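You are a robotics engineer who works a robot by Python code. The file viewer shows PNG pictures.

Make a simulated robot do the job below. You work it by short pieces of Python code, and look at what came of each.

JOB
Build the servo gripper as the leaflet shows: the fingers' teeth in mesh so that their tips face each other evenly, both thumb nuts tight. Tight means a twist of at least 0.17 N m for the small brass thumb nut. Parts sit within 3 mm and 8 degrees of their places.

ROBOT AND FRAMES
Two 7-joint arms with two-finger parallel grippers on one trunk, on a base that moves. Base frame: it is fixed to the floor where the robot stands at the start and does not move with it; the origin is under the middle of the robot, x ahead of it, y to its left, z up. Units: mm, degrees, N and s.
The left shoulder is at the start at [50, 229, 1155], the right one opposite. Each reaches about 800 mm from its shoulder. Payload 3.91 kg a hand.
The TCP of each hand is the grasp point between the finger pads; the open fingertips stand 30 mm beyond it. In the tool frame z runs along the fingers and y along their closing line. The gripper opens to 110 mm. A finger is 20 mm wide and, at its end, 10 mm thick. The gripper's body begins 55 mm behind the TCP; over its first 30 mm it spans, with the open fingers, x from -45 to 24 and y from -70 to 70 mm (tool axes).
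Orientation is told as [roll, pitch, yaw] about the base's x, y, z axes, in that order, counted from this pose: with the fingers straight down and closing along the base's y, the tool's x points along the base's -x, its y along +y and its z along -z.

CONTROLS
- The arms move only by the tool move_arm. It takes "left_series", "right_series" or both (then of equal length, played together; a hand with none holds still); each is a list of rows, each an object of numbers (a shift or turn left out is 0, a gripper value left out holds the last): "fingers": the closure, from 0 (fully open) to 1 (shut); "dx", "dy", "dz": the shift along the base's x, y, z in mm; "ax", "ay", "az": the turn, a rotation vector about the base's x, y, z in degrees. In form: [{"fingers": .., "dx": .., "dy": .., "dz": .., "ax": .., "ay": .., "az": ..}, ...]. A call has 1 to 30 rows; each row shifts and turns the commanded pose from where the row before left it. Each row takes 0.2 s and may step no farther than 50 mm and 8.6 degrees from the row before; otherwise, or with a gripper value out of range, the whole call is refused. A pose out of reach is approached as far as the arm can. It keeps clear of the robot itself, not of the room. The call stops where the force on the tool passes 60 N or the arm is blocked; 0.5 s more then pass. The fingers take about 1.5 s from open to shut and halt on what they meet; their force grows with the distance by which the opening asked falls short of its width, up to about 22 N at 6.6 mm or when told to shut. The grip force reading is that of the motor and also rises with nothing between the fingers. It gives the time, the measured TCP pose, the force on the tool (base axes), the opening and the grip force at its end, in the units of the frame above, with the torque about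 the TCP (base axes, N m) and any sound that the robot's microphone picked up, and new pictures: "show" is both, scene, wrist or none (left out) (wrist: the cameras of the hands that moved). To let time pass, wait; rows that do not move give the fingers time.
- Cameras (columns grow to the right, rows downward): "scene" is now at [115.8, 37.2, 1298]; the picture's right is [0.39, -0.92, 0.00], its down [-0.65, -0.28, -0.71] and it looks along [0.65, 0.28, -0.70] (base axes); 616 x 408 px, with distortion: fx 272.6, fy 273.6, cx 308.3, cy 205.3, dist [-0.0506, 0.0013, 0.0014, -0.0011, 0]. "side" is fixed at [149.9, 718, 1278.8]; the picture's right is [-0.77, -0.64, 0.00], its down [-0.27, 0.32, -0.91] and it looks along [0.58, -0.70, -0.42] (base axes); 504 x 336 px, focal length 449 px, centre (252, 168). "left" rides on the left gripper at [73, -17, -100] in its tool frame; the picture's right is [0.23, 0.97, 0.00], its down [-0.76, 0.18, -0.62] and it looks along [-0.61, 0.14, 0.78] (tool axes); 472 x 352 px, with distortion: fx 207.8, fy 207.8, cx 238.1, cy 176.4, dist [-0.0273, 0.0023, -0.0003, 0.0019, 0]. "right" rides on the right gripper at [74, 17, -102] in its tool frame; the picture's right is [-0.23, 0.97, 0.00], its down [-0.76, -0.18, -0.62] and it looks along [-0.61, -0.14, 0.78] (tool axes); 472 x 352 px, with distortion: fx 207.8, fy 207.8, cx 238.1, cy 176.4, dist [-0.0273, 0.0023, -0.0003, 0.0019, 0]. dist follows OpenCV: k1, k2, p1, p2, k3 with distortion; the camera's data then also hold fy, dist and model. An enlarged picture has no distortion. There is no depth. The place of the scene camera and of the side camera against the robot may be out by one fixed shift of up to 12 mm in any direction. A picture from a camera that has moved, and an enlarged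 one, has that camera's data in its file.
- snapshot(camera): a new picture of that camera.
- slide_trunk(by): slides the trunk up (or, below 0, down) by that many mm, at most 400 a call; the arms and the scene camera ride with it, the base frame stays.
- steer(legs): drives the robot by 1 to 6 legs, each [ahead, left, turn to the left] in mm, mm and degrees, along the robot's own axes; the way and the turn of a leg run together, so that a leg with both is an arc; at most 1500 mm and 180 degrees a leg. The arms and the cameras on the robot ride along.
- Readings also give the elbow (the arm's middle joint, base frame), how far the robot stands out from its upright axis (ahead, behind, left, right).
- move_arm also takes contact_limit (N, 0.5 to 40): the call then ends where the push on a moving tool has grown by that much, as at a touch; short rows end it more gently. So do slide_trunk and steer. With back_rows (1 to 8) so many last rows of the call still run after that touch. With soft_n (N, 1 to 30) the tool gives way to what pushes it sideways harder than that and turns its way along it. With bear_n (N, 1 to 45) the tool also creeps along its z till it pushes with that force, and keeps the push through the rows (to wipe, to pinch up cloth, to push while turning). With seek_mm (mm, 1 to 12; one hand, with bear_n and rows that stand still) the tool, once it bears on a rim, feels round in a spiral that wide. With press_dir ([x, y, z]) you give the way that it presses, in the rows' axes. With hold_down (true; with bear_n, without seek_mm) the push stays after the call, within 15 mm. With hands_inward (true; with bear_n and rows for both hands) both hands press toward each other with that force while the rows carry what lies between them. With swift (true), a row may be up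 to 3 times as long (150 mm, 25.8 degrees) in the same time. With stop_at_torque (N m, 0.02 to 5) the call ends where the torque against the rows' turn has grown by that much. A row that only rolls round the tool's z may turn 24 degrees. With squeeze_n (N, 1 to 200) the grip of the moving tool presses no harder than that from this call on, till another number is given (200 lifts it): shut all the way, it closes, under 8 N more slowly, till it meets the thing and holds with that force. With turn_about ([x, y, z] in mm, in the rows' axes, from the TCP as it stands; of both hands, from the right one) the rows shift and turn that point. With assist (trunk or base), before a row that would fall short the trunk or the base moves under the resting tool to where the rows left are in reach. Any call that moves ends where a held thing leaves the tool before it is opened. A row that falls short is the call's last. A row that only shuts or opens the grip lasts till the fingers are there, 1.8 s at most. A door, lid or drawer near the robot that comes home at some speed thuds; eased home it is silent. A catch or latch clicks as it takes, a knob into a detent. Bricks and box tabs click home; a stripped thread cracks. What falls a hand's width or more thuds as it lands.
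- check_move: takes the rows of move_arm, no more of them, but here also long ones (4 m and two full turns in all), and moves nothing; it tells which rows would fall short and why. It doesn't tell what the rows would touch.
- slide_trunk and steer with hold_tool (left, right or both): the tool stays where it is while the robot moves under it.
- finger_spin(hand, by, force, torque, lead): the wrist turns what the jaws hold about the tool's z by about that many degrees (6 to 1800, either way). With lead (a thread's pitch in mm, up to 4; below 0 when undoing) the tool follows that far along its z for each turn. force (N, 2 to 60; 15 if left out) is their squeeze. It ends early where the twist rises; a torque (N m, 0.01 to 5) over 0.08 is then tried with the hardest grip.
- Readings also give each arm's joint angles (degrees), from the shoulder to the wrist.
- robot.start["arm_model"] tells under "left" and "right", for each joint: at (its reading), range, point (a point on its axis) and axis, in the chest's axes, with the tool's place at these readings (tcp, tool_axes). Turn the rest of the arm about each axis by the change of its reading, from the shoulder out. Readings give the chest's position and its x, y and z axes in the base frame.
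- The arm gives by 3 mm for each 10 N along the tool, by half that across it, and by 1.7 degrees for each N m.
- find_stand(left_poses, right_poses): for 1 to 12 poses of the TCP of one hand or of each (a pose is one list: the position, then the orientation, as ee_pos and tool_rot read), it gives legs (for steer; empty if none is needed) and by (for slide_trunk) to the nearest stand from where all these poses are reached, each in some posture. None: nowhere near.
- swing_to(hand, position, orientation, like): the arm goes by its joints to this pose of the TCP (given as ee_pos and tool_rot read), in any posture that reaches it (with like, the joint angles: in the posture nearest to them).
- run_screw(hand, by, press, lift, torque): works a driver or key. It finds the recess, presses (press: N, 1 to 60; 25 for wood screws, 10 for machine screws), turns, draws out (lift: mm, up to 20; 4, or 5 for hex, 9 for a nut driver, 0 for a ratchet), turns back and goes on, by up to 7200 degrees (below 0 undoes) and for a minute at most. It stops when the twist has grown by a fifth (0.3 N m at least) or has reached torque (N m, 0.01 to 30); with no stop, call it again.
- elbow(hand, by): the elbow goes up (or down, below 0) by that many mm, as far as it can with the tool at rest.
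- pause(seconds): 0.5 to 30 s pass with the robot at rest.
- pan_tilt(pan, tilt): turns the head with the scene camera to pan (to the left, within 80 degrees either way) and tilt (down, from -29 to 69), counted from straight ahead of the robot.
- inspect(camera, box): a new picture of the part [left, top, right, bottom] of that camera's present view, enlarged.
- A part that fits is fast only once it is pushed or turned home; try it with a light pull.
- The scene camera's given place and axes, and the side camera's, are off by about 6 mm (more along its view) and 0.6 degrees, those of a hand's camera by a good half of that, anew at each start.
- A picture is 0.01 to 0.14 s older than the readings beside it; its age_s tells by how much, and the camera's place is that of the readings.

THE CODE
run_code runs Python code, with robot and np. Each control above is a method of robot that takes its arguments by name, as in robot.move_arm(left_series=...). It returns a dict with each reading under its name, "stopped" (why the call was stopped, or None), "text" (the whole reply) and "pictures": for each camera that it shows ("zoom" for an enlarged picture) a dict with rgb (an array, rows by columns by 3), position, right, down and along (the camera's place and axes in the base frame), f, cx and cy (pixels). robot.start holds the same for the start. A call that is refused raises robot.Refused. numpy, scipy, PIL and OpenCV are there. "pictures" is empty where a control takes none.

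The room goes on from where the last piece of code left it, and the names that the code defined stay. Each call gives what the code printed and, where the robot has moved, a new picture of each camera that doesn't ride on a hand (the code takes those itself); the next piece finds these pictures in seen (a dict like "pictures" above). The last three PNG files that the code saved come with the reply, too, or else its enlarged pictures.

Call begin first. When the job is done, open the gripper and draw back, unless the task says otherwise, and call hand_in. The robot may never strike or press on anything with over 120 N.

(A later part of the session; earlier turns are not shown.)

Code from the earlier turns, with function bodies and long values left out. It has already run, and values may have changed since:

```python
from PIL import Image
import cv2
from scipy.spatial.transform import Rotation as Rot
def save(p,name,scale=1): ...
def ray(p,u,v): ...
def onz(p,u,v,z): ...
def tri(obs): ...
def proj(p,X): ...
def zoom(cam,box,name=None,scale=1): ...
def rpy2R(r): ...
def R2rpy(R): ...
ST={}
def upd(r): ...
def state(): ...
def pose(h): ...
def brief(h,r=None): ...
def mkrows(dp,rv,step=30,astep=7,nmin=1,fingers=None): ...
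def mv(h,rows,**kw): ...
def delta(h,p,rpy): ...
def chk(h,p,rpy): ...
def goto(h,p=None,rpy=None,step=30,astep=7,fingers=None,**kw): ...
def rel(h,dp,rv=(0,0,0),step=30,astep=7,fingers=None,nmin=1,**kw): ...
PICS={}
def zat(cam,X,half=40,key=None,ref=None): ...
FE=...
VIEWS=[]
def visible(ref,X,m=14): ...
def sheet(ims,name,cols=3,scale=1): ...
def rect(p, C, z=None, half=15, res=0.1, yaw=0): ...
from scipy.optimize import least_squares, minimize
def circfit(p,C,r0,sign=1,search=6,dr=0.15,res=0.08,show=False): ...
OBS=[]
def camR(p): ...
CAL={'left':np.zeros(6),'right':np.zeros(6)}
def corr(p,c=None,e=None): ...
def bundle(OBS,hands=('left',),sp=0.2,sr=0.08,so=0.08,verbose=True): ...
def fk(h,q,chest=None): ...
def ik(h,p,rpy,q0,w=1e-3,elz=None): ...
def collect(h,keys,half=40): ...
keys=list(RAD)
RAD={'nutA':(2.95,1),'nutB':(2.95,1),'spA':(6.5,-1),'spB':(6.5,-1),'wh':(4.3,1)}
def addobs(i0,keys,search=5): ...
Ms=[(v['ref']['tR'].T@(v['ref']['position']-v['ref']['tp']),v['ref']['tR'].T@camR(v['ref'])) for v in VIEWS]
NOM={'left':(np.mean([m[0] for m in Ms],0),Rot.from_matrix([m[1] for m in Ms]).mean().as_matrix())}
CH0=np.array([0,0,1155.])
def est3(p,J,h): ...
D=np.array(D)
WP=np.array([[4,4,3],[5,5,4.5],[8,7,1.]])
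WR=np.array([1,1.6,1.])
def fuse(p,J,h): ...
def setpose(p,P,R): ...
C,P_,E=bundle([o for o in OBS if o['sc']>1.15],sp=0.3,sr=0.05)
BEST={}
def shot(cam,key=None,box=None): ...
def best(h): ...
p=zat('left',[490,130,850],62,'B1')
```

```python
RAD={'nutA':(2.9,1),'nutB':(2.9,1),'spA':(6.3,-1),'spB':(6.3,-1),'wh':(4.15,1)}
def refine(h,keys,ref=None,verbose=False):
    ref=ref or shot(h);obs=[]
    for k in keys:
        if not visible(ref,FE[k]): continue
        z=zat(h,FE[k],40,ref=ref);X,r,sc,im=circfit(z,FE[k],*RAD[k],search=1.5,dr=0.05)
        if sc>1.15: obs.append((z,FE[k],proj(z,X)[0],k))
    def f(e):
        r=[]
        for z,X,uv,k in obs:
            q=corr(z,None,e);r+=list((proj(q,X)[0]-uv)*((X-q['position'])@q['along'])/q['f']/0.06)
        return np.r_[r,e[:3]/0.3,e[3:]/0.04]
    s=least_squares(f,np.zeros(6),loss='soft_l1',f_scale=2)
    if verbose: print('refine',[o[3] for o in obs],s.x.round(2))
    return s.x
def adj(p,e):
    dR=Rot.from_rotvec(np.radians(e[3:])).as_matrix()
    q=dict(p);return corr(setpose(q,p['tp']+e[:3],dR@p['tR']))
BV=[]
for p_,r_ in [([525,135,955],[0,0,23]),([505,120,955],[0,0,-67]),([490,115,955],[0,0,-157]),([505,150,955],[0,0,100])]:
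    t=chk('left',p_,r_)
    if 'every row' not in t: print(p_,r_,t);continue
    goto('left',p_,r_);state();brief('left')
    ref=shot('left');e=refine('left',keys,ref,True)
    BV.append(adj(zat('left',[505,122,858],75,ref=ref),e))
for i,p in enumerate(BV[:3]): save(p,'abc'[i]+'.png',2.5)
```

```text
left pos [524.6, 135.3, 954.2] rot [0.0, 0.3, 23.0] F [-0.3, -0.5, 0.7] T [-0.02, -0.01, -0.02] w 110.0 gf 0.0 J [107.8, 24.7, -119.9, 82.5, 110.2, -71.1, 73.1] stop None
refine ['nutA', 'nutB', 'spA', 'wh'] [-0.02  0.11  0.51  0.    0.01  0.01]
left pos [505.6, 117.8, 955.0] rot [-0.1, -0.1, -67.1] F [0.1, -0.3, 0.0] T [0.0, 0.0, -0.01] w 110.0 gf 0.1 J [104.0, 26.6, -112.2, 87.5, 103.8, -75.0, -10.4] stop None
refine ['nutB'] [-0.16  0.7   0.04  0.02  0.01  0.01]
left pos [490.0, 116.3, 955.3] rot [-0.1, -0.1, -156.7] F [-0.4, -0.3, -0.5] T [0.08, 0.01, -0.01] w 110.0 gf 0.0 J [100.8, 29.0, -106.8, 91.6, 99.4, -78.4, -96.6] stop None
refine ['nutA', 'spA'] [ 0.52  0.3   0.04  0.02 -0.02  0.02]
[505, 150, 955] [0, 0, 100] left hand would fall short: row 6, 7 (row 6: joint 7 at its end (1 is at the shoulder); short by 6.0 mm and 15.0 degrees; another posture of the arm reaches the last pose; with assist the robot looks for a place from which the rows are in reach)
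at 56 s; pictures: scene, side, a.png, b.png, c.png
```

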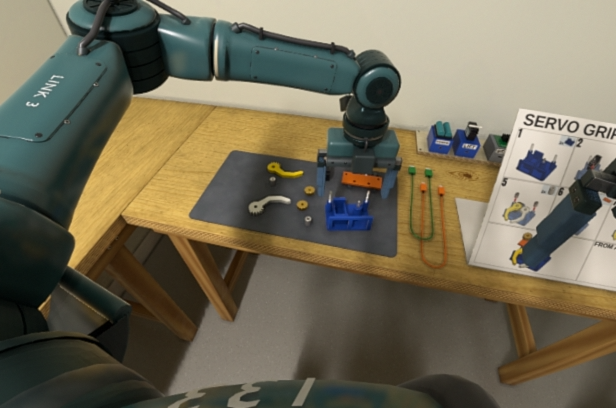

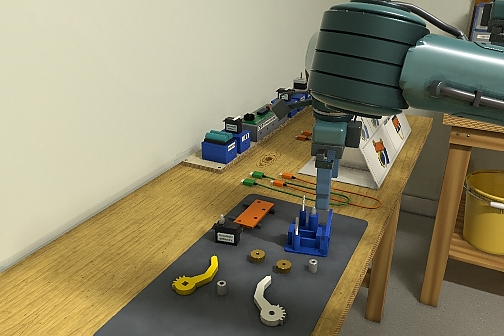

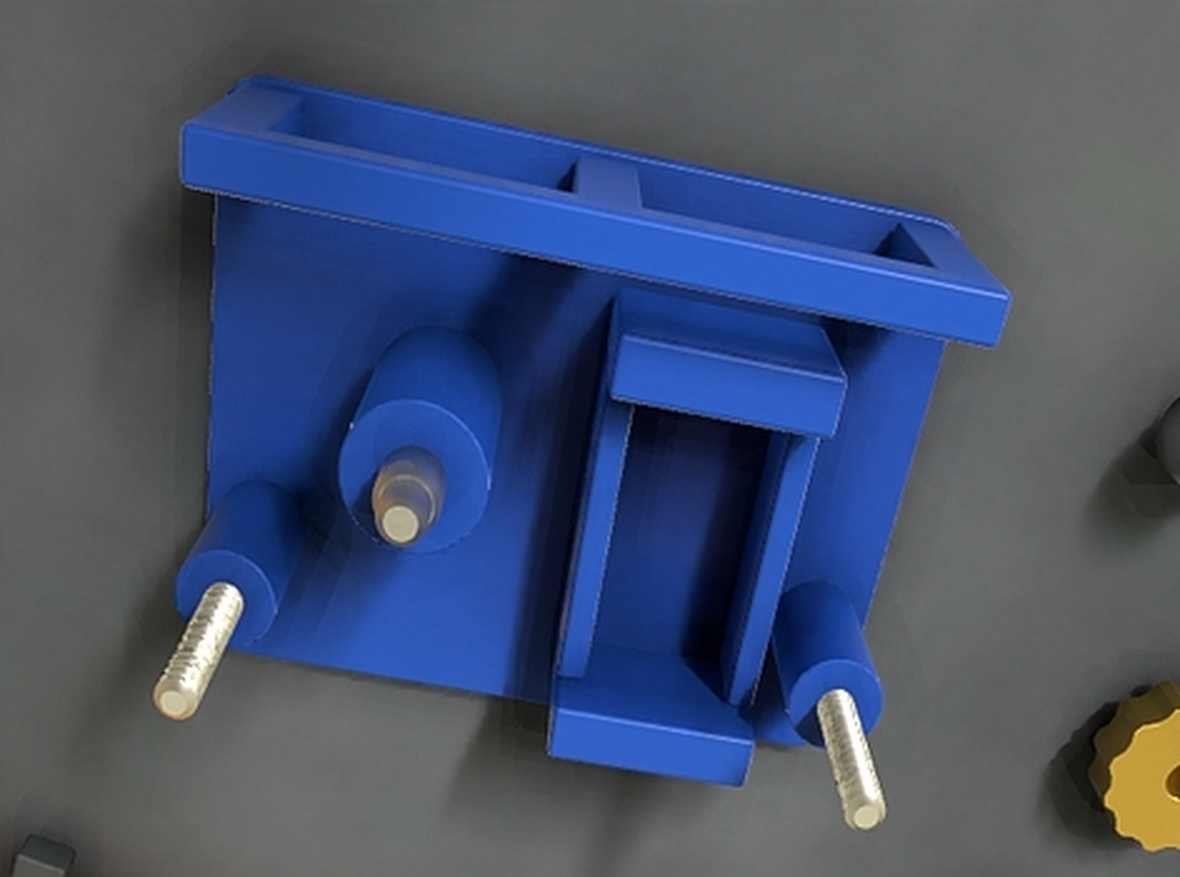

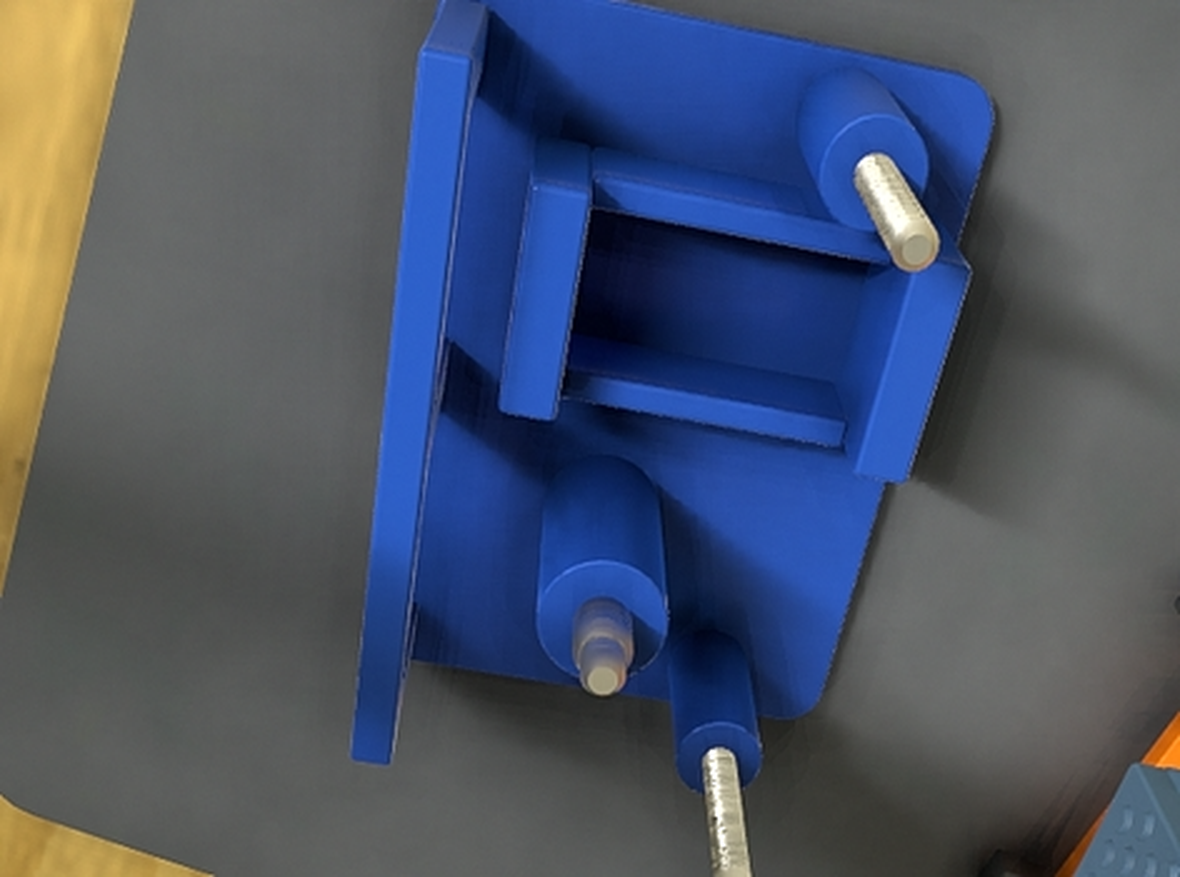

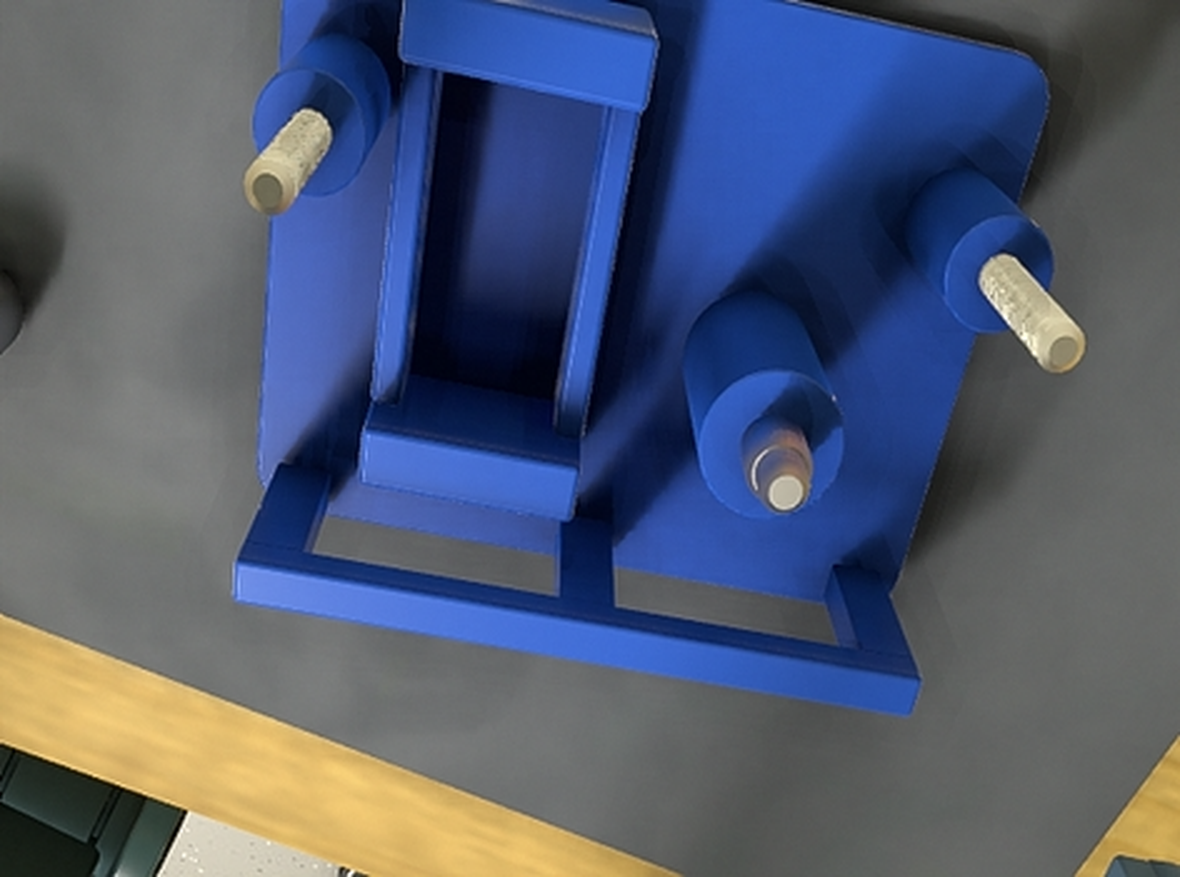

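```python
def T(views,pts,s=2.5):
    return tri([(p,(q[0]+.5)/s-.5,(q[1]+.5)/s-.5) for p,q in zip(views,pts) if q is not None])
pts={'studL':[(864,815),(915,250),(266,190)],'studR':[(173,703),None,(1063,351)],'pin':[(399,523),(601,680),(785,492)],
'pinpost':[(415,477),(603,621),(771,445)],'postL':[(835,703),(874,172),(308,133)],'postR':[(227,598),(719,758),(998,274)],
'railFR':[(184,125),(352,759),(912,715)],'railBR':[(182,184),(390,764),(920,679)],'railFL':[(1010,294),(420,52),(235,600)],'railBL':[(998,347),(470,57),(237,563)],
'fwFR':[(622,334),(501,412),(574,520)],'fwBR':[(610,397),(556,419),(579,470)],'fwFL':[(846,377),(532,186),(361,481)],'fwBL':[(833,437),(589,192),(365,432)],
'bwFR':[(554,707),(856,474),(647,111)],'bwBR':[(548,754),(907,482),(658,37)],'bwFL':[(753,740),None,(402,60)],'bwBL':[(744,786),(970,267),None],
'swRo':[(560,674),(843,447),None],'swRi':[(586,678),(845,422),None],'swLi':[None,(594,207),(398,403)],'swLo':[None,(597,176),(372,400)],'floorBR':[(598,643),(847,360),None]}
BP={}
for k,q in pts.items():
    BP[k],res=T(BV,q);print(k,BP[k].round(1),res)
d=BP['studL']-BP['studR'];thb=np.degrees(np.arctan2(d[1],d[0]))-90;print(thb,np.linalg.norm(d))
d=BP['railFL']-BP['railFR'];print(np.degrees(np.arctan2(d[1],d[0]))-90,np.linalg.norm(d))
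def Rz(a): return Rot.from_euler('z',a,degrees=True).as_matrix()
O=(BP['studL']+BP['studR'])/2;O[2]=0
for k in BP: print(k,(Rz(-thb)@(BP[k]-O)).round(1))
```

```text
studL [513.3 168.6 888.5] [0.08, 0.23, 0.27]
studR [549.3  95.  888.7] [0.05, 0.05]
pin [519.3 105.8 880.6] [0.16, 0.42, 0.28]
pinpost [519.3 106.  864.1] [0.19, 0.26, 0.2]
postL [513.2 168.8 856.1] [0.05, 0.11, 0.15]
postR [549.2  94.9 856.1] [0.25, 0.3, 0.23]
railFR [503.1  67.  864.2] [0.36, 0.36, 0.33]
railBR [507.8  69.6 864.4] [0.1, 0.32, 0.25]
railFL [462.9 149.2 864.3] [0.15, 0.36, 0.25]
railBL [467.6 151.8 864.7] [0.25, 0.22, 0.3]
fwFR [494.  117.9 853. ] [0.47, 0.25, 0.43]
fwBR [500.2 121.2 853.5] [0.05, 0.09, 0.1]
fwFL [481.6 143.  852.8] [0.23, 0.37, 0.29]
fwBL [487.6 146.3 853.3] [0.18, 0.19, 0.23]
bwFR [537.5 138.9 852.7] [0.03, 0.06, 0.08]
bwBR [543.9 142.3 852.6] [0.11, 0.06, 0.05]
bwFL [525.  164.2 852.9] [0.07, 0.07]
bwBL [530.9 167.5 853.6] [0.05, 0.05]
swRo [536.5 138.9 843.9] [0.23, 0.23]
swRi [534.1 141.9 845.1] [0.03, 0.03]
swLi [490.3 143.6 843.5] [0.16, 0.16]
swLo [488.5 146.6 843.2] [0.08, 0.08]
floorBR [535.3 145.  825.1] [0.15, 0.15]
26.074924225849216 81.9278840306207
26.02851061951762 91.51778538692693
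studL [ -0.   41.  888.5]
studR [ -0.  -41.  888.7]
pin [-22.2 -18.  880.6]
pinpost [-22.1 -17.9 864.1]
postL [ -0.   41.2 856.1]
postR [ -0.1 -40.9 856.1]
railFR [-53.9 -45.8 864.2]
railBR [-48.4 -45.5 864.4]
railFL [-53.8  45.8 864.3]
railBL [-48.4  46.  864.7]
fwFR [-39.6   3.9 853. ]
fwBR [-32.6   4.2 853.5]
fwFL [-39.7  32.  852.8]
fwBL [-32.9  32.2 853.3]
bwFR [  8.7   3.7 852.7]
bwBR [ 15.9   3.9 852.6]
bwFL [  8.6  31.9 852.9]
bwBL [ 15.3  32.2 853.6]
swRo [  7.7   4.1 843.9]
swRi [  7.    7.9 845.1]
swLi [-31.6  28.6 843.5]
swLo [-31.9  32.2 843.2]
floorBR [  9.3  10.1 825.1]
at 56 s; pictures: none, as the robot has not moved
```

```python
SV=[];PV=[];YV=[]
for p_,r_ in [([585,185,950],[0,0,-157]),([600,190,945],[0,0,-80]),([620,200,945],[0,0,10])]:
    t=chk('left',p_,r_)
    if 'every row' not in t: print(p_,r_,t);continue
    goto('left',p_,r_);state();brief('left')
    ref=shot('left');e=refine('left',keys,ref,True)
    SV.append(adj(zat('left',[608,222,845],45,ref=ref),e));PV.append(adj(zat('left',[615,135,832],70,ref=ref),e));YV.append(adj(ref,e))
for i,p in enumerate(SV[:3]): save(p,'abc'[i]+'.png',2)
```

```text
left pos [585.0, 185.9, 950.7] rot [0.0, 0.0, -156.8] F [0.3, 0.1, -0.4] T [0.0, 0.03, -0.02] w 110.0 gf 0.0 J [96.6, 26.1, -105.6, 64.7, 101.0, -81.2, -119.9] stop None
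refine ['nutA', 'nutB', 'spA', 'spB', 'wh'] [ 0.34  0.18  0.14  0.09 -0.03  0.03]
left pos [599.6, 190.0, 943.9] rot [0.1, -0.2, -80.1] F [-0.3, -0.2, 0.2] T [0.02, -0.01, 0.04] w 110.0 gf 0.0 J [97.5, 23.2, -110.1, 58.7, 105.1, -79.1, -47.4] stop None
refine ['nutA', 'nutB', 'spA'] [ 0.09  0.37  0.05  0.02 -0.01 -0.05]
left pos [621.2, 198.5, 946.1] rot [0.1, 0.1, 9.8] F [-0.6, 0.5, 0.1] T [0.03, 0.0, 0.0] w 110.0 gf 0.0 J [98.3, 18.9, -115.6, 48.9, 111.3, -78.5, 35.8] stop None
refine ['nutB', 'spB'] [-0.14  0.1   0.04  0.    0.01  0.01]
at 65 s; pictures: scene, side, a.png, b.png, c.png
```

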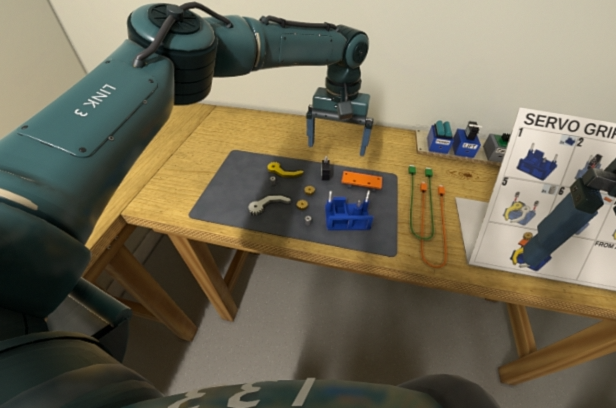

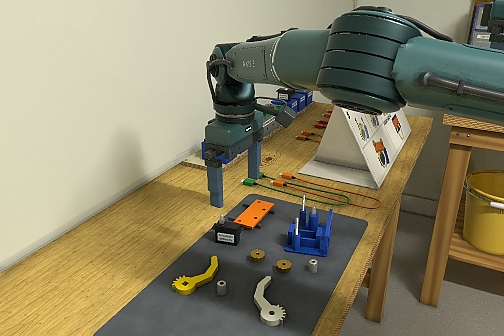

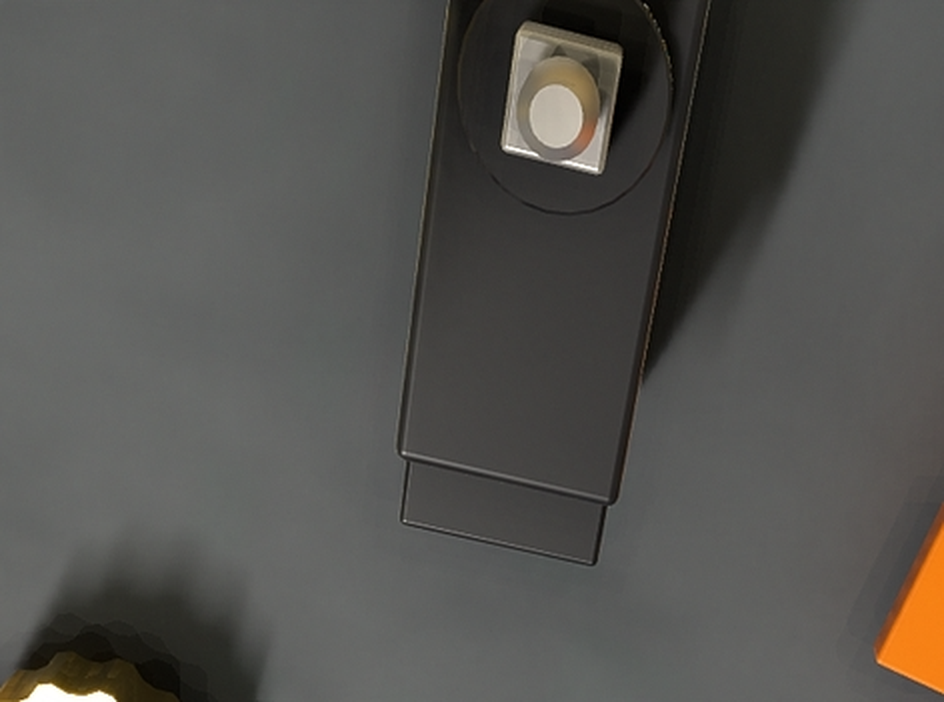

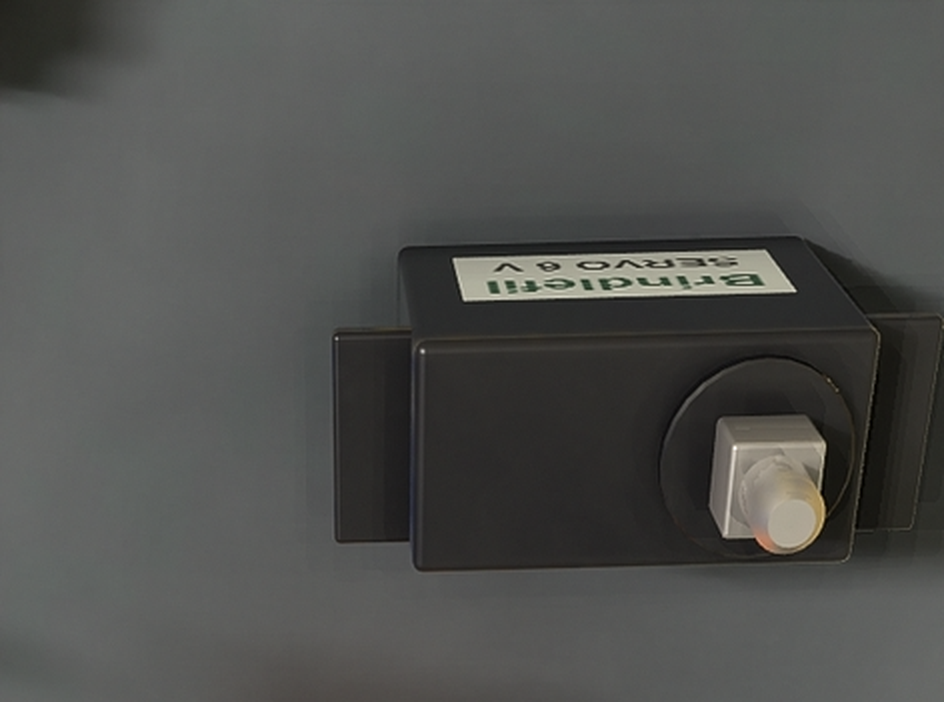

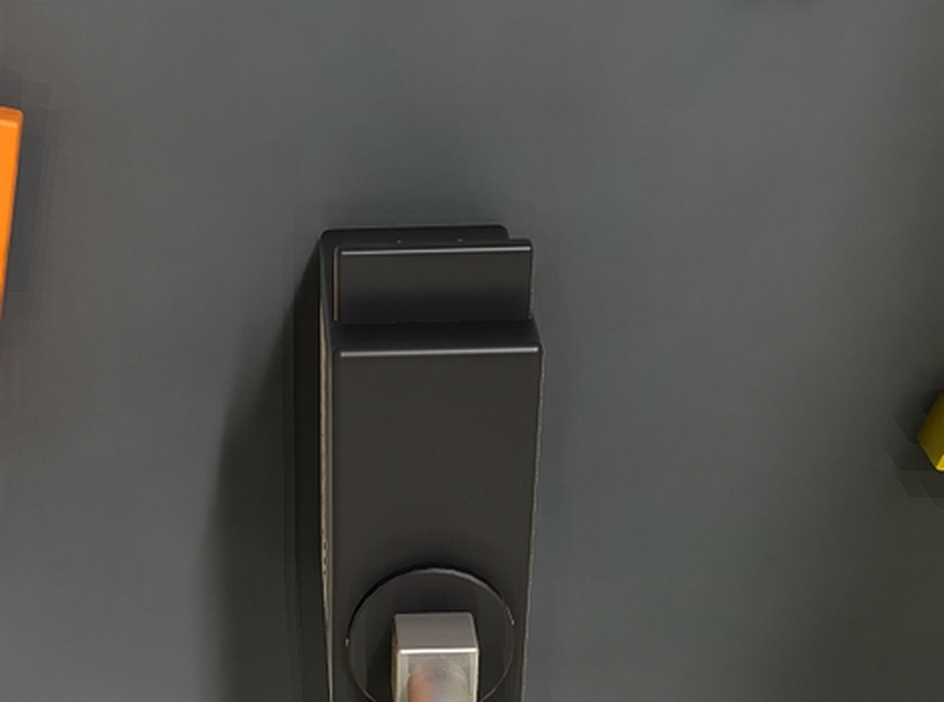

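```python
pts={'tip':[(555,116),(791,523),None],'nL':[(397,458),(413,338),(545,344)],'nR':[(618,506),(412,572),(331,348)],
'earL':[(400,523),(333,333),(534,246)],'earR':[(597,566),(335,542),(335,248)],'sqL':[(501,152),(728,446),(479,650)],'sqR':[(603,175),(724,538),(397,652)],'bot':[None,(399,248),(508,226)],'boss':[(565,85),(762,457),(431,645)]}
SP={}
for k,q in pts.items():
    SP[k],res=T(SV,q,2);print(k,SP[k].round(1),res)
zt=(SP['nL'][2]+SP['nR'][2])/2
def Z(p,q,z,s=2): return onz(p,(q[0]+.5)/s-.5,(q[1]+.5)/s-.5,z)
SP['fL']=Z(SV[1],(880,328),zt);SP['fR']=Z(SV[1],(852,563),zt);print(SP['fL'],SP['fR'])
d=SP['fL']+SP['fR']-SP['nL']-SP['nR'];ths=np.degrees(np.arctan2(d[1],d[0]));cs=(SP['fL']+SP['fR']+SP['nL']+SP['nR'])/4;print(ths,cs)
for k in SP: print(k,(Rz(-ths)@(SP[k]-cs*[1,1,0])).round(1))
sheet([p['rgb'] for p in PV],'a.png',scale=1.2)
pz=shot('side',None,[180,130,270,215]);save(pz,'b.png',2)
pz=shot('scene',None,[295,100,385,165]);save(pz,'c.png',1.6)
```

```text
tip [631.7 227.5 876.9] [0.05, 0.05]
nL [600.4 224.2 858.3] [0.25, 0.36, 0.27]
nR [608.7 206.  858.1] [0.05, 0.21, 0.17]
earL [594.4 220.7 852.3] [0.05, 0.12, 0.1]
earR [602.  203.7 851.6] [0.06, 0.12, 0.17]
sqL [626.4 229.3 869.5] [0.12, 0.34, 0.23]
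sqR [629.9 222.3 869.1] [0.09, 0.22, 0.21]
bot [600.5 224.1 824.2] [0.05, 0.05]
boss [632.1 227.7 860.1] [0.06, 0.07, 0.08]
[636.50976611 240.60655911 858.17999199] [645.15701805 222.45917891 858.17999199]
24.35613695126845 [622.69385582 223.32114893 858.17999199]
tip [  9.9   0.1 876.9]
nL [-19.9  10.  858.3]
nR [-19.9 -10.  858.1]
earL [-26.9   9.2 852.3]
earR [-26.9  -9.3 851.6]
sqL [  5.9   3.9 869.5]
sqR [  6.1  -3.9 869.1]
bot [-19.9   9.9 824.2]
boss [ 10.4   0.1 860.1]
fL [ 19.7  10.  858.2]
fR [ 20.1 -10.  858.2]
at 65 s; pictures: a.png, b.png, c.png
```

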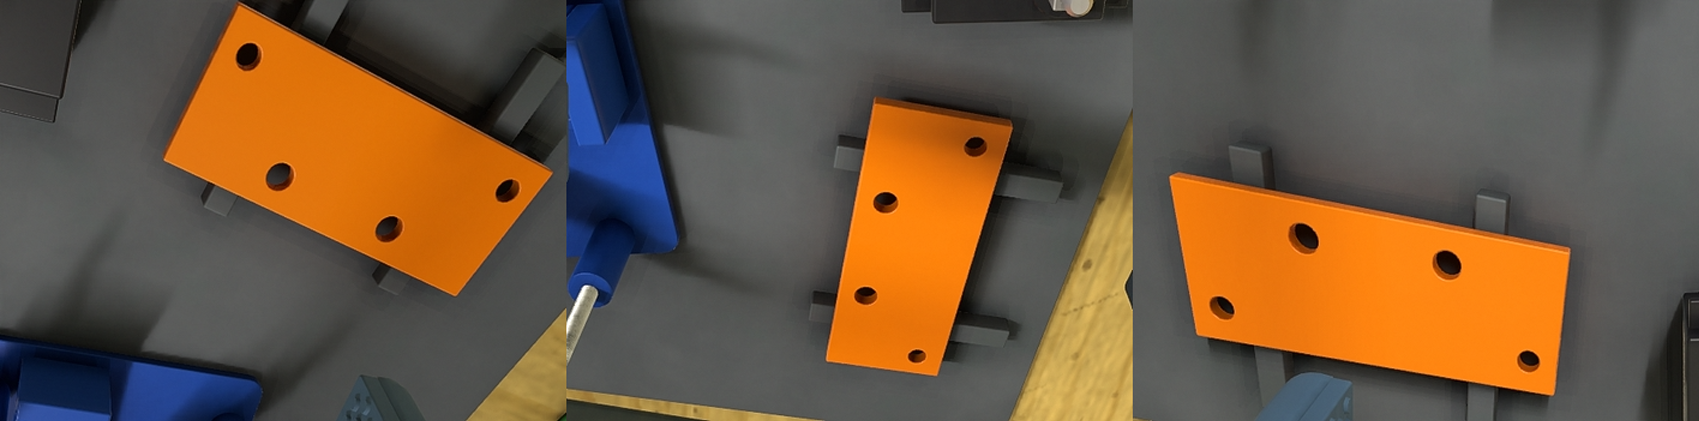

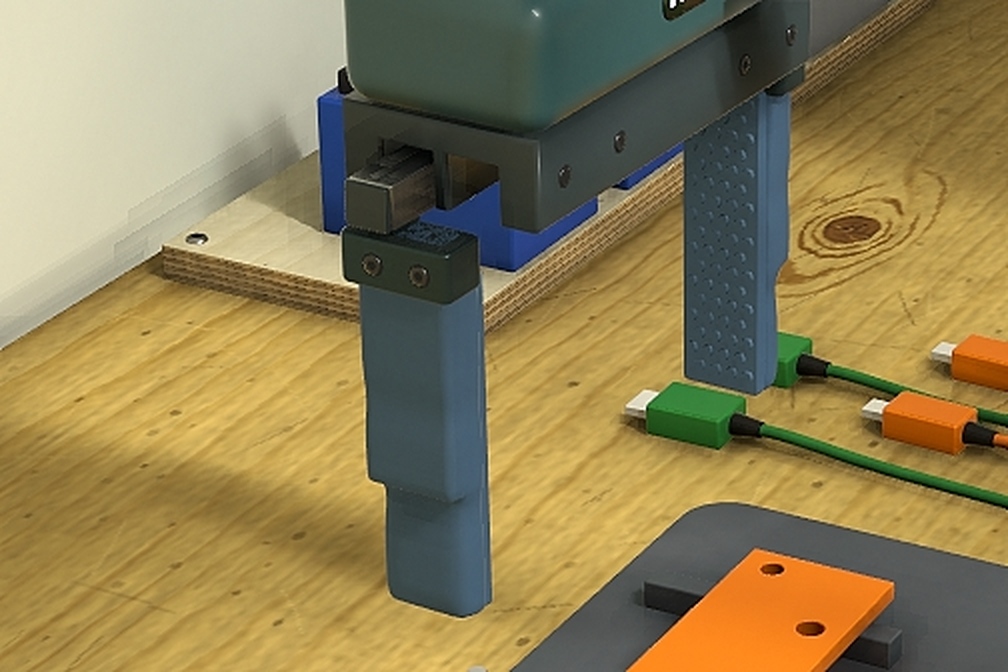

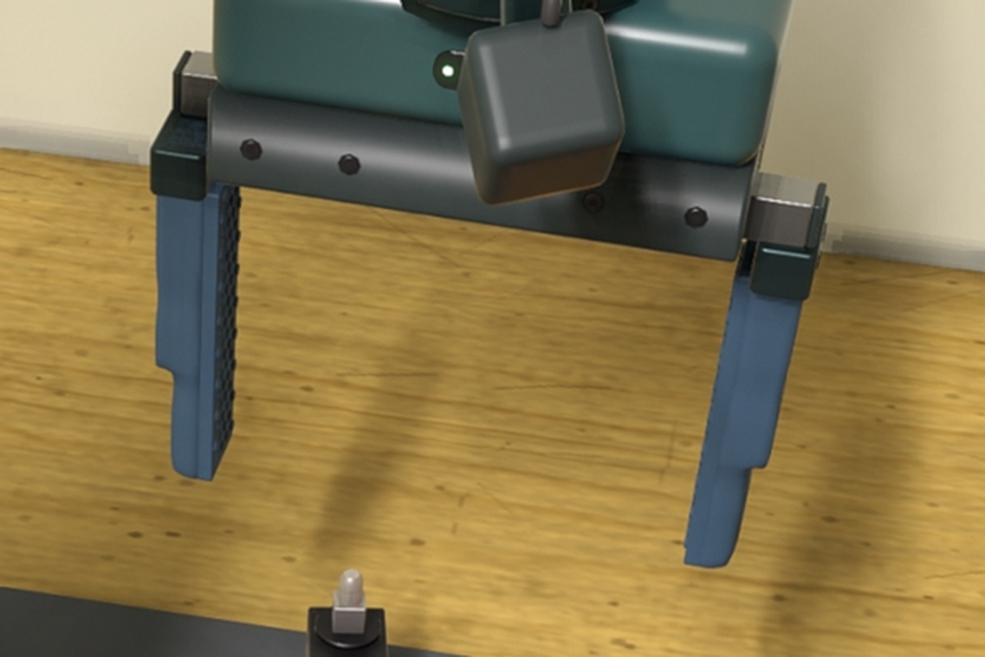

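```python
def fo(w): return float(np.clip(1-w/110.,0,1))
def grip(h,w,n=1,**kw):
    return mv(h,[dict(fingers=fo(w))]*n,**kw)
def fine(h,p,rpy,tol=0.35,atol=0.15,n=4,verbose=True,**kw):
    for i in range(n+1):
        shot(h);P,R=BEST[h]
        dp=np.array(p,float)-P;rv=Rot.from_matrix(rpy2R(rpy)@R.T).as_rotvec(degrees=True)
        if verbose: print('  err',dp.round(2),rv.round(2))
        if (np.linalg.norm(dp)<tol and np.linalg.norm(rv)<atol) or i==n: break
        r=mv(h,mkrows(dp,rv,20,6)+[{}],**kw)
        if r['stopped']: break
    return dp
gs=cs+Rz(ths)@[7.5,0,0];print(gs)
goto('left',[gs[0],gs[1],945],[0,0,ths-180],fingers=fo(42));
fine('left',[gs[0],gs[1],925],[0,0,ths-180])
brief('left')
p=shot('left');save(p,'a.png',2)
```

```text
[629.52635318 226.41420241 858.17999199]
  err [  1.68  -2.38 -20.59] [-0.06 -0.28  0.23]
  err [ 0.24 -0.41 -0.16] [ 0.2   0.45 -0.45]
  err [-0.78  0.37 -0.53] [-0.03 -0.18  0.08]
  err [ 1.06 -0.15  0.92] [-0.01 -0.16  0.07]
  err [-0.51  0.91 -0.02] [-0.28  0.23  0.1 ]
left pos [630.0, 225.4, 925.4] rot [-0.2, 0.3, -155.8] F [-0.3, -0.3, 0.6] T [0.0, -0.04, -0.04] w 41.7 gf 0.0 J [93.2, 20.2, -109.3, 44.2, 105.0, -79.5, -133.6] stop None
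at 73 s; pictures: scene, side, a.png
```

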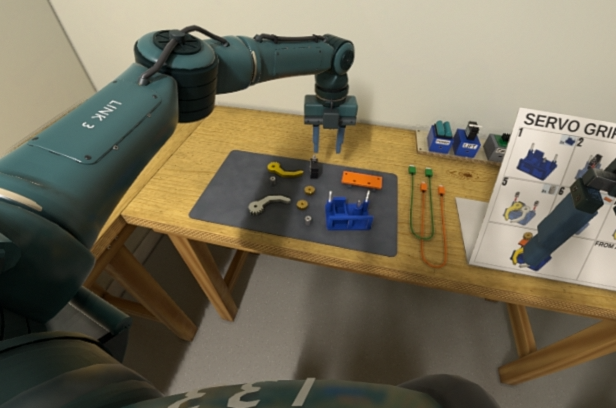

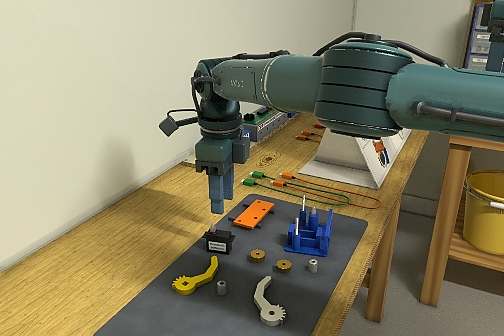

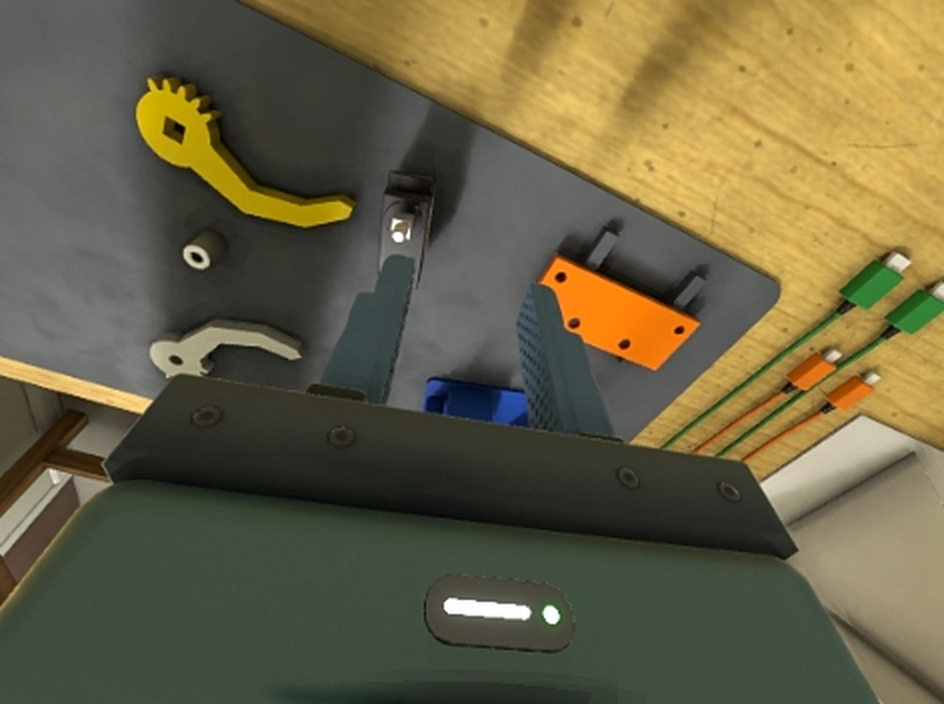

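```python
goto('left',[600,235,950],None,fingers=0);state();brief('left')
ref=shot('left');e=refine('left',keys,ref,True);ref=adj(ref,e)
im=Image.fromarray(rect(ref,[560,230,832],half=(130,170),res=0.35));im.save('a.png')
s1=adj(zat('left',[620,245,855],50,ref=ref),e);save(s1,'b.png',2)
pz=shot('side',None,[160,180,350,336]);save(pz,'c.png',2)
print(ST['text'])
```

```text
left pos [599.7, 235.9, 950.2] rot [-0.1, 0.2, -155.7] F [0.7, -0.8, -0.2] T [-0.01, -0.03, 0.0] w 110.2 gf 0.1 J [97.8, 28.6, -109.1, 59.6, 103.6, -80.3, -127.0] stop None
refine ['nutA', 'nutB', 'spA', 'spB'] [ 0.08  0.4   0.24  0.06 -0.04  0.01]
clock: 74.2
left_ee_pos: [599.7, 235.9, 950.2]
left_tool_rot: [-0.1, 0.2, -155.7]
left_contact_force: [0.7, -0.8, -0.2]
left_mean force: [0.08, 0.1, 0.28]
left_ft_torque: [-0.01, -0.03, 0.0]
left_grip_width: 110.2
left_grip_force: 0.1
left_joint angles: [97.8, 28.6, -109.1, 59.6, 103.6, -80.3, -127.0]
left_elbow: [331.3, 363.2, 1182.9]
right_ee_pos: [320.7, -151.1, 1121.1]
right_tool_rot: [0.0, 0.0, -0.2]
right_contact_force: [0.0, 0.1, 0.0]
right_mean force: [-0.26, 0.24, -0.22]
right_ft_torque: [0.0, 0.0, -0.05]
right_grip_width: 109.9
right_grip_force: 0.0
right_joint angles: [108.8, 45.6, -77.5, 124.0, -64.0, 103.2, -97.0]
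right_elbow: [265.7, -436.5, 1234.6]
trunk travel left (down, up): [-375.0, 128.0]
robot x, y, heading: [-0.1, 2.0, -0.1]
stands out: [685.0, 295.0, 431.0, 501.0]
chest position: [0.1, 0.1, 1153.7]
chest axes: [[1.0, 0.0, 0.0], [0.0, 1.0, 0.0], [0.0, 0.0, 1.0]]
head pan, tilt: [25.1, 47.9]
at 74 s; pictures: scene, side, a.png, b.png, c.png
```

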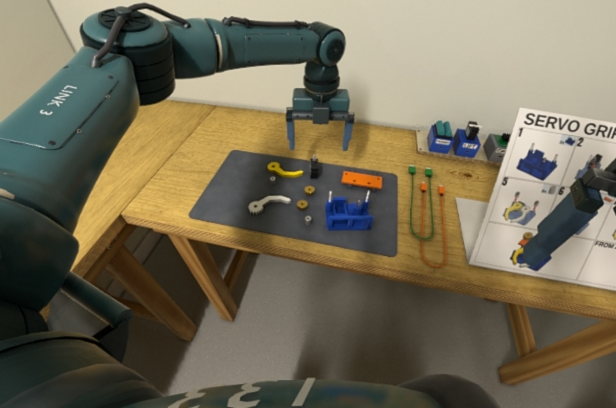

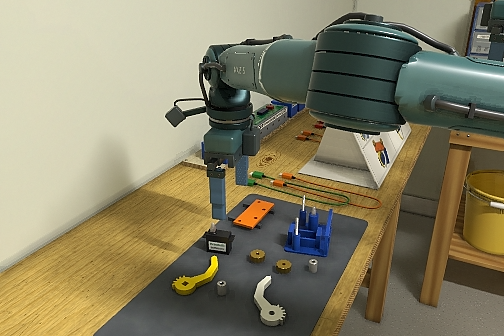

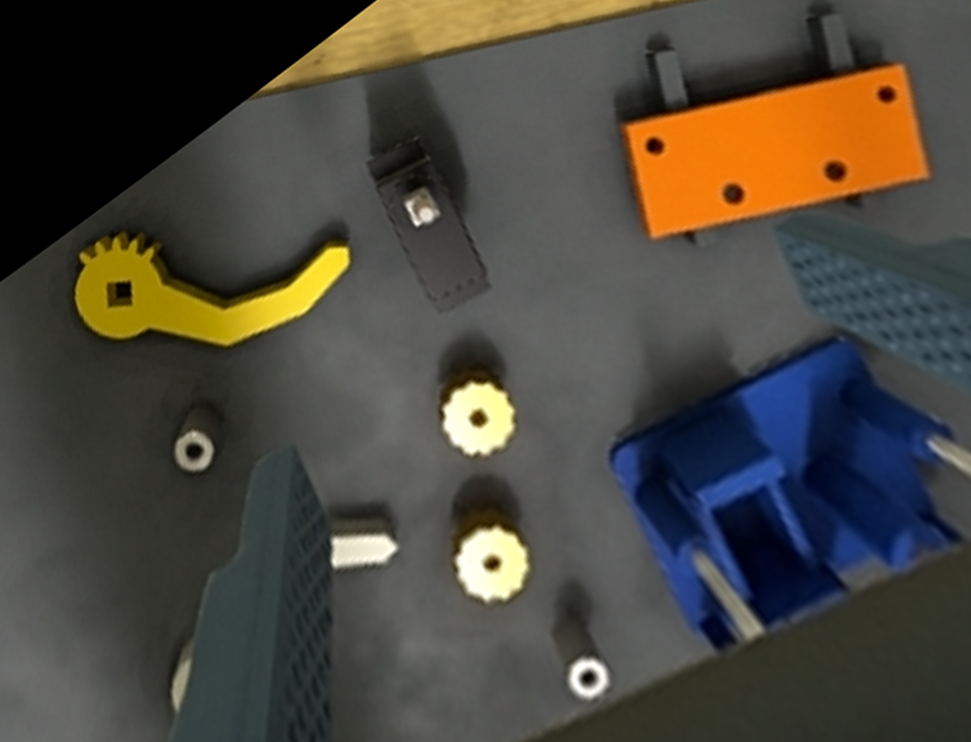

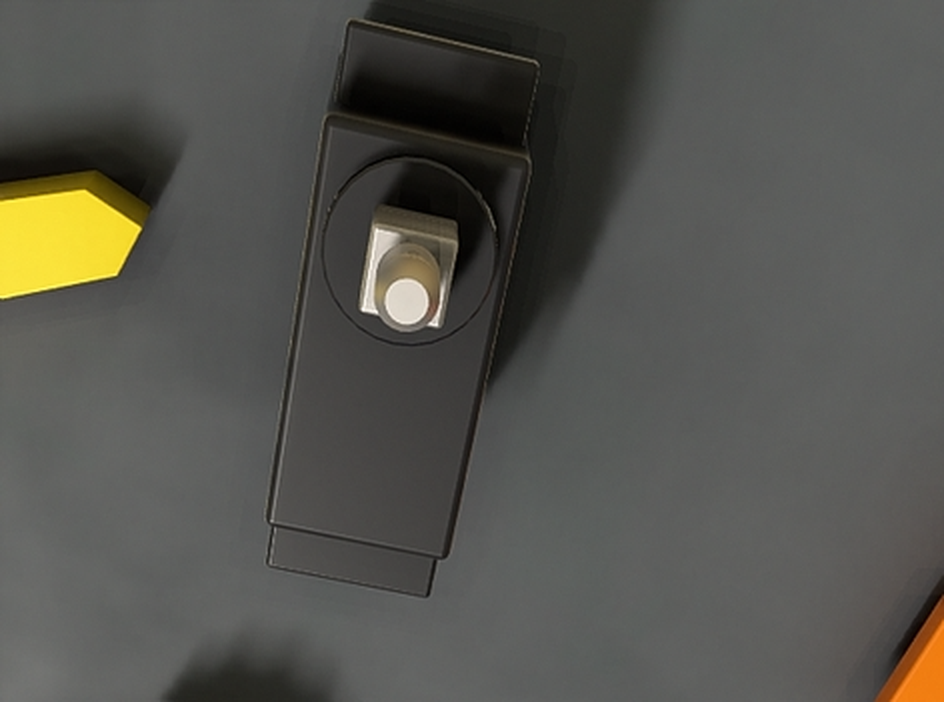

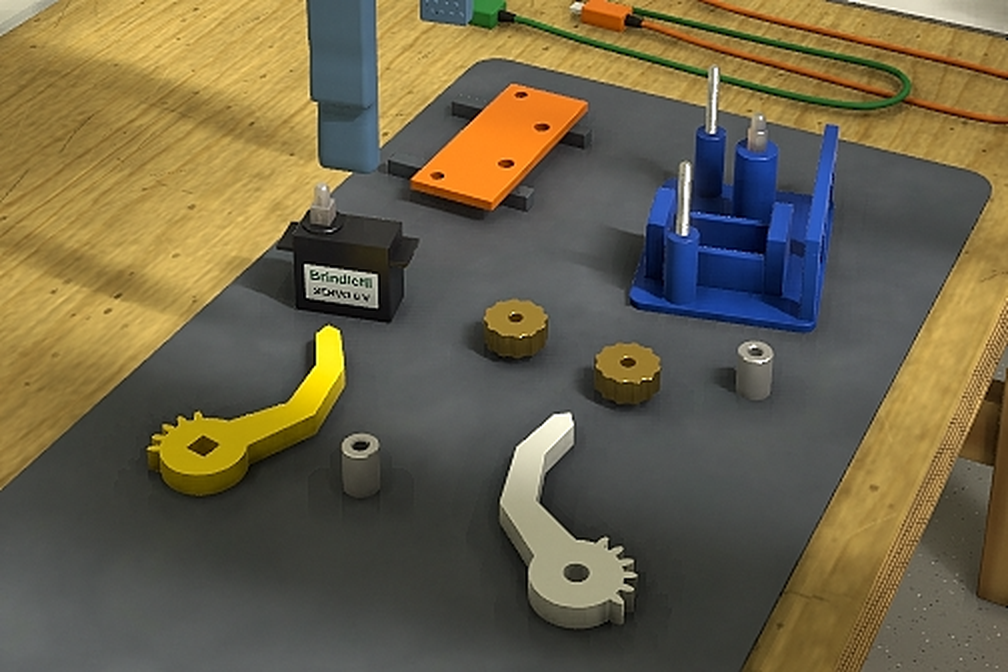

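```python
c4=[Z(s1,q,zt) for q in [(325,116),(532,157),(448,560),(265,521)]]
cs=np.mean(c4,0);d=c4[0]+c4[1]-c4[2]-c4[3];ths=np.degrees(np.arctan2(d[1],d[0]));print(cs,ths,Z(s1,(406,301),876.9),cs+Rz(ths)@[10,0,0])
def vbest(h,keys=keys):
    ref=shot(h);e=refine(h,keys,ref);q=adj(ref,e);return np.r_[q['tp'],R2rpy(q['tR'])]
b0=vbest('left');print(b0.round(2))
for row in [{},{},dict(dx=0.1),dict(dx=0.1),dict(dx=0.3),dict(dx=0.5),dict(dx=1),dict(dx=-2),dict(dz=-1),dict(dz=-1),dict(dz=2),dict(dy=1),dict(dy=-1)]:
    mv('left',[row]);b=vbest('left');print(row,(b-b0).round(2),ST['clock'],ST['left_joint angles'])
```

```text
[615.86877757 252.51644759 858.17999199] 25.917894618880624 [624.75114215 256.86180661 876.9       ] [624.8629907  256.88727476 858.17999199]
[ 599.97  236.53  950.63   -0.12    0.32 -155.69]
{} [ 0.12  0.06  0.02  0.02 -0.05 -0.01] 74.4 [97.8, 28.6, -109.1, 59.6, 103.6, -80.3, -127.0]
{} [ 0.01 -0.04 -0.14 -0.01 -0.   -0.  ] 74.7 [97.8, 28.6, -109.1, 59.6, 103.6, -80.3, -127.0]
{'dx': 0.1} [ 0.01 -0.05 -0.12  0.   -0.   -0.  ] 75.0 [97.8, 28.6, -109.1, 59.6, 103.6, -80.3, -127.0]
{'dx': 0.1} [ 0.05 -0.08 -0.08 -0.   -0.   -0.01] 75.3 [97.8, 28.6, -109.1, 59.6, 103.6, -80.3, -127.0]
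{'dx': 0.3} [ 1.22 -0.28  0.27  0.03 -0.    0.  ] 75.8 [97.7, 28.3, -109.0, 59.0, 103.6, -80.4, -127.2]
{'dx': 0.5} [ 1.22 -0.7  -0.    0.04  0.01 -0.  ] 76.0 [97.6, 28.3, -109.0, 59.0, 103.6, -80.4, -127.2]
{'dx': 1} [ 1.97 -0.22  0.1  -0.02 -0.    0.02] 76.4 [97.6, 28.2, -109.0, 58.6, 103.6, -80.5, -127.5]
{'dx': -2} [ 1.16 -0.31 -0.12  0.04 -0.07  0.  ] 76.9 [97.6, 28.5, -109.0, 59.2, 103.5, -80.4, -127.2]
{'dz': -1} [ 0.62 -0.05 -0.21  0.04 -0.01 -0.02] 77.4 [97.6, 28.6, -109.0, 59.6, 103.4, -80.3, -127.0]
{'dz': -1} [ 0.   -0.01 -1.57  0.   -0.01  0.01] 77.8 [97.5, 28.6, -109.0, 59.5, 103.4, -80.2, -127.0]
{'dz': 2} [ 0.31  0.21 -0.33  0.07  0.01 -0.02] 78.3 [97.7, 28.6, -108.9, 59.6, 103.4, -80.4, -127.0]
{'dy': 1} [ 0.57  0.42  0.05 -0.01  0.03  0.01] 78.7 [97.6, 28.5, -108.8, 59.2, 103.4, -80.5, -127.3]
{'dy': -1} [ 0.85  0.35 -0.02  0.02  0.02 -0.02] 79.0 [97.6, 28.5, -108.8, 59.2, 103.4, -80.5, -127.3]
at 79 s; pictures: scene, side, 339_zoom.png, 340_zoom.png, 341_zoom.png
```

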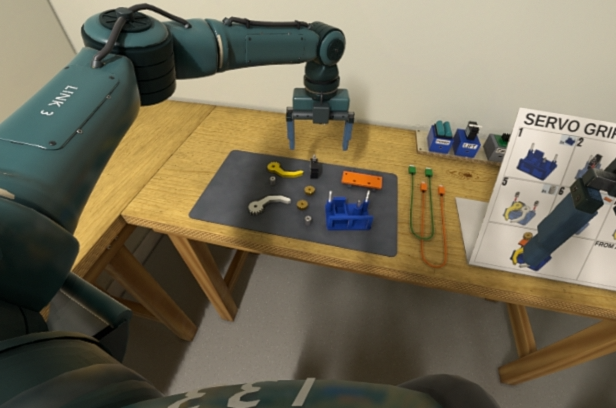

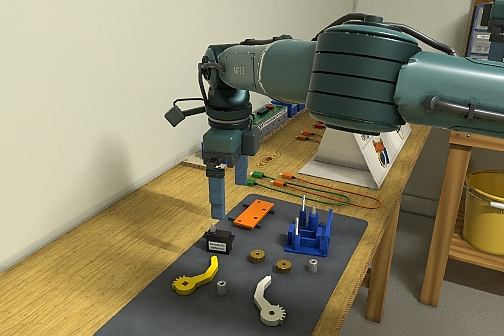

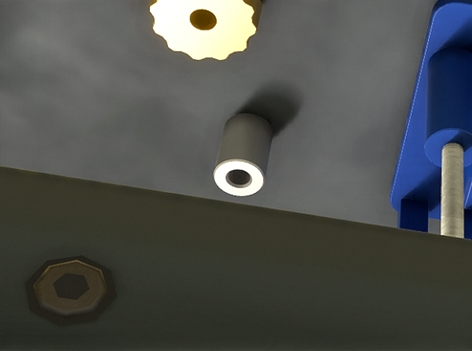

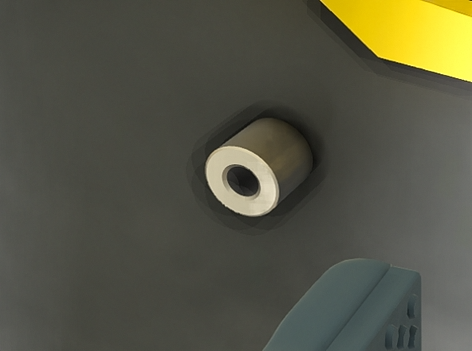

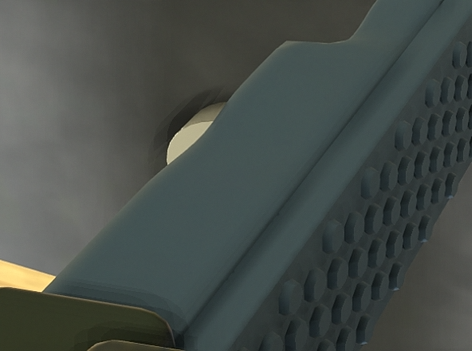

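```python
def delta(h,p,rpy):
    if h in NOM: shot(h);p0,Rc=BEST[h]
    else: p0,Rc=pose(h)
    dp=np.zeros(3) if p is None else np.array(p,float)-p0
    rv=np.zeros(3) if rpy is None else Rot.from_matrix(rpy2R(rpy)@Rc.T).as_rotvec(degrees=True)
    return dp,rv
def fine(h,p,rpy,tol=0.45,atol=0.25,n=4,g=0.65,verbose=True,**kw):
    for i in range(n+1):
        dp,rv=delta(h,p,rpy)
        if verbose: print('  err',dp.round(2),rv.round(2))
        if (np.linalg.norm(dp*[1,1,0.5])<tol and np.linalg.norm(rv)<atol) or i==n: break
        k=g if np.linalg.norm(dp)<3 else 1
        r=mv(h,mkrows(dp*k,rv*k,15,5),**kw)
        if r['stopped']: break
    return dp
def draw(p,pts,name,scale=2,lines=(),col=(255,0,0)):
    im=cv2.resize(np.ascontiguousarray(p['rgb']).astype(np.uint8),None,fx=scale,fy=scale,interpolation=cv2.INTER_CUBIC)
    f=lambda X:((proj(p,X)+.5)*scale-.5)
    for X in pts:
        u,v=f(X)[0];cv2.drawMarker(im,(int(round(u)),int(round(v))),col,cv2.MARKER_CROSS,9,1)
    for L in lines:
        cv2.polylines(im,[(f(np.array(L))*16).astype(np.int32)],True,col,1,cv2.LINE_AA,4)
    if name: Image.fromarray(im).save(name)
    return im
def box2(c,th,a,b,z): return [np.array([c[0],c[1],0])+Rz(th)@[x,y,0]+[0,0,z] for x,y in((a,b),(a,-b),(-a,-b),(-a,b))]
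gs=cs+Rz(ths)@[7.5,0,0];print(gs)
goto('left',[gs[0],gs[1],925],[0,0,ths-180],fingers=fo(40))
fine('left',[gs[0],gs[1],915],[0,0,ths-180]);brief('left')
p=zat('left',[cs[0],cs[1],858],70);draw(p,[cs+Rz(ths)@[10,0,18.7]],'a.png',2,[box2(cs,ths,20,10,zt)])
```

```text
[622.61443742 255.79456797 858.17999199]
  err [  0.28  -0.08 -10.32] [ 0.1  -0.26  0.08]
  err [-0.02  0.97 -0.39] [-0.13  0.28  0.02]
  err [ 0.04  0.9  -0.41] [-0.1   0.29  0.02]
  err [ 0.25 -0.77  1.37] [ 0.03 -0.27  0.07]
  err [-0.36 -1.04 -0.07] [ 0.04 -0.29  0.02]
left pos [623.0, 256.8, 915.0] rot [-0.1, -0.3, -154.0] F [0.0, 0.6, 0.6] T [0.01, -0.03, 0.01] w 40.1 gf 0.1 J [91.8, 24.6, -107.7, 46.3, 103.2, -79.3, -134.0] stop None
at 82 s; pictures: scene, side, a.png
```

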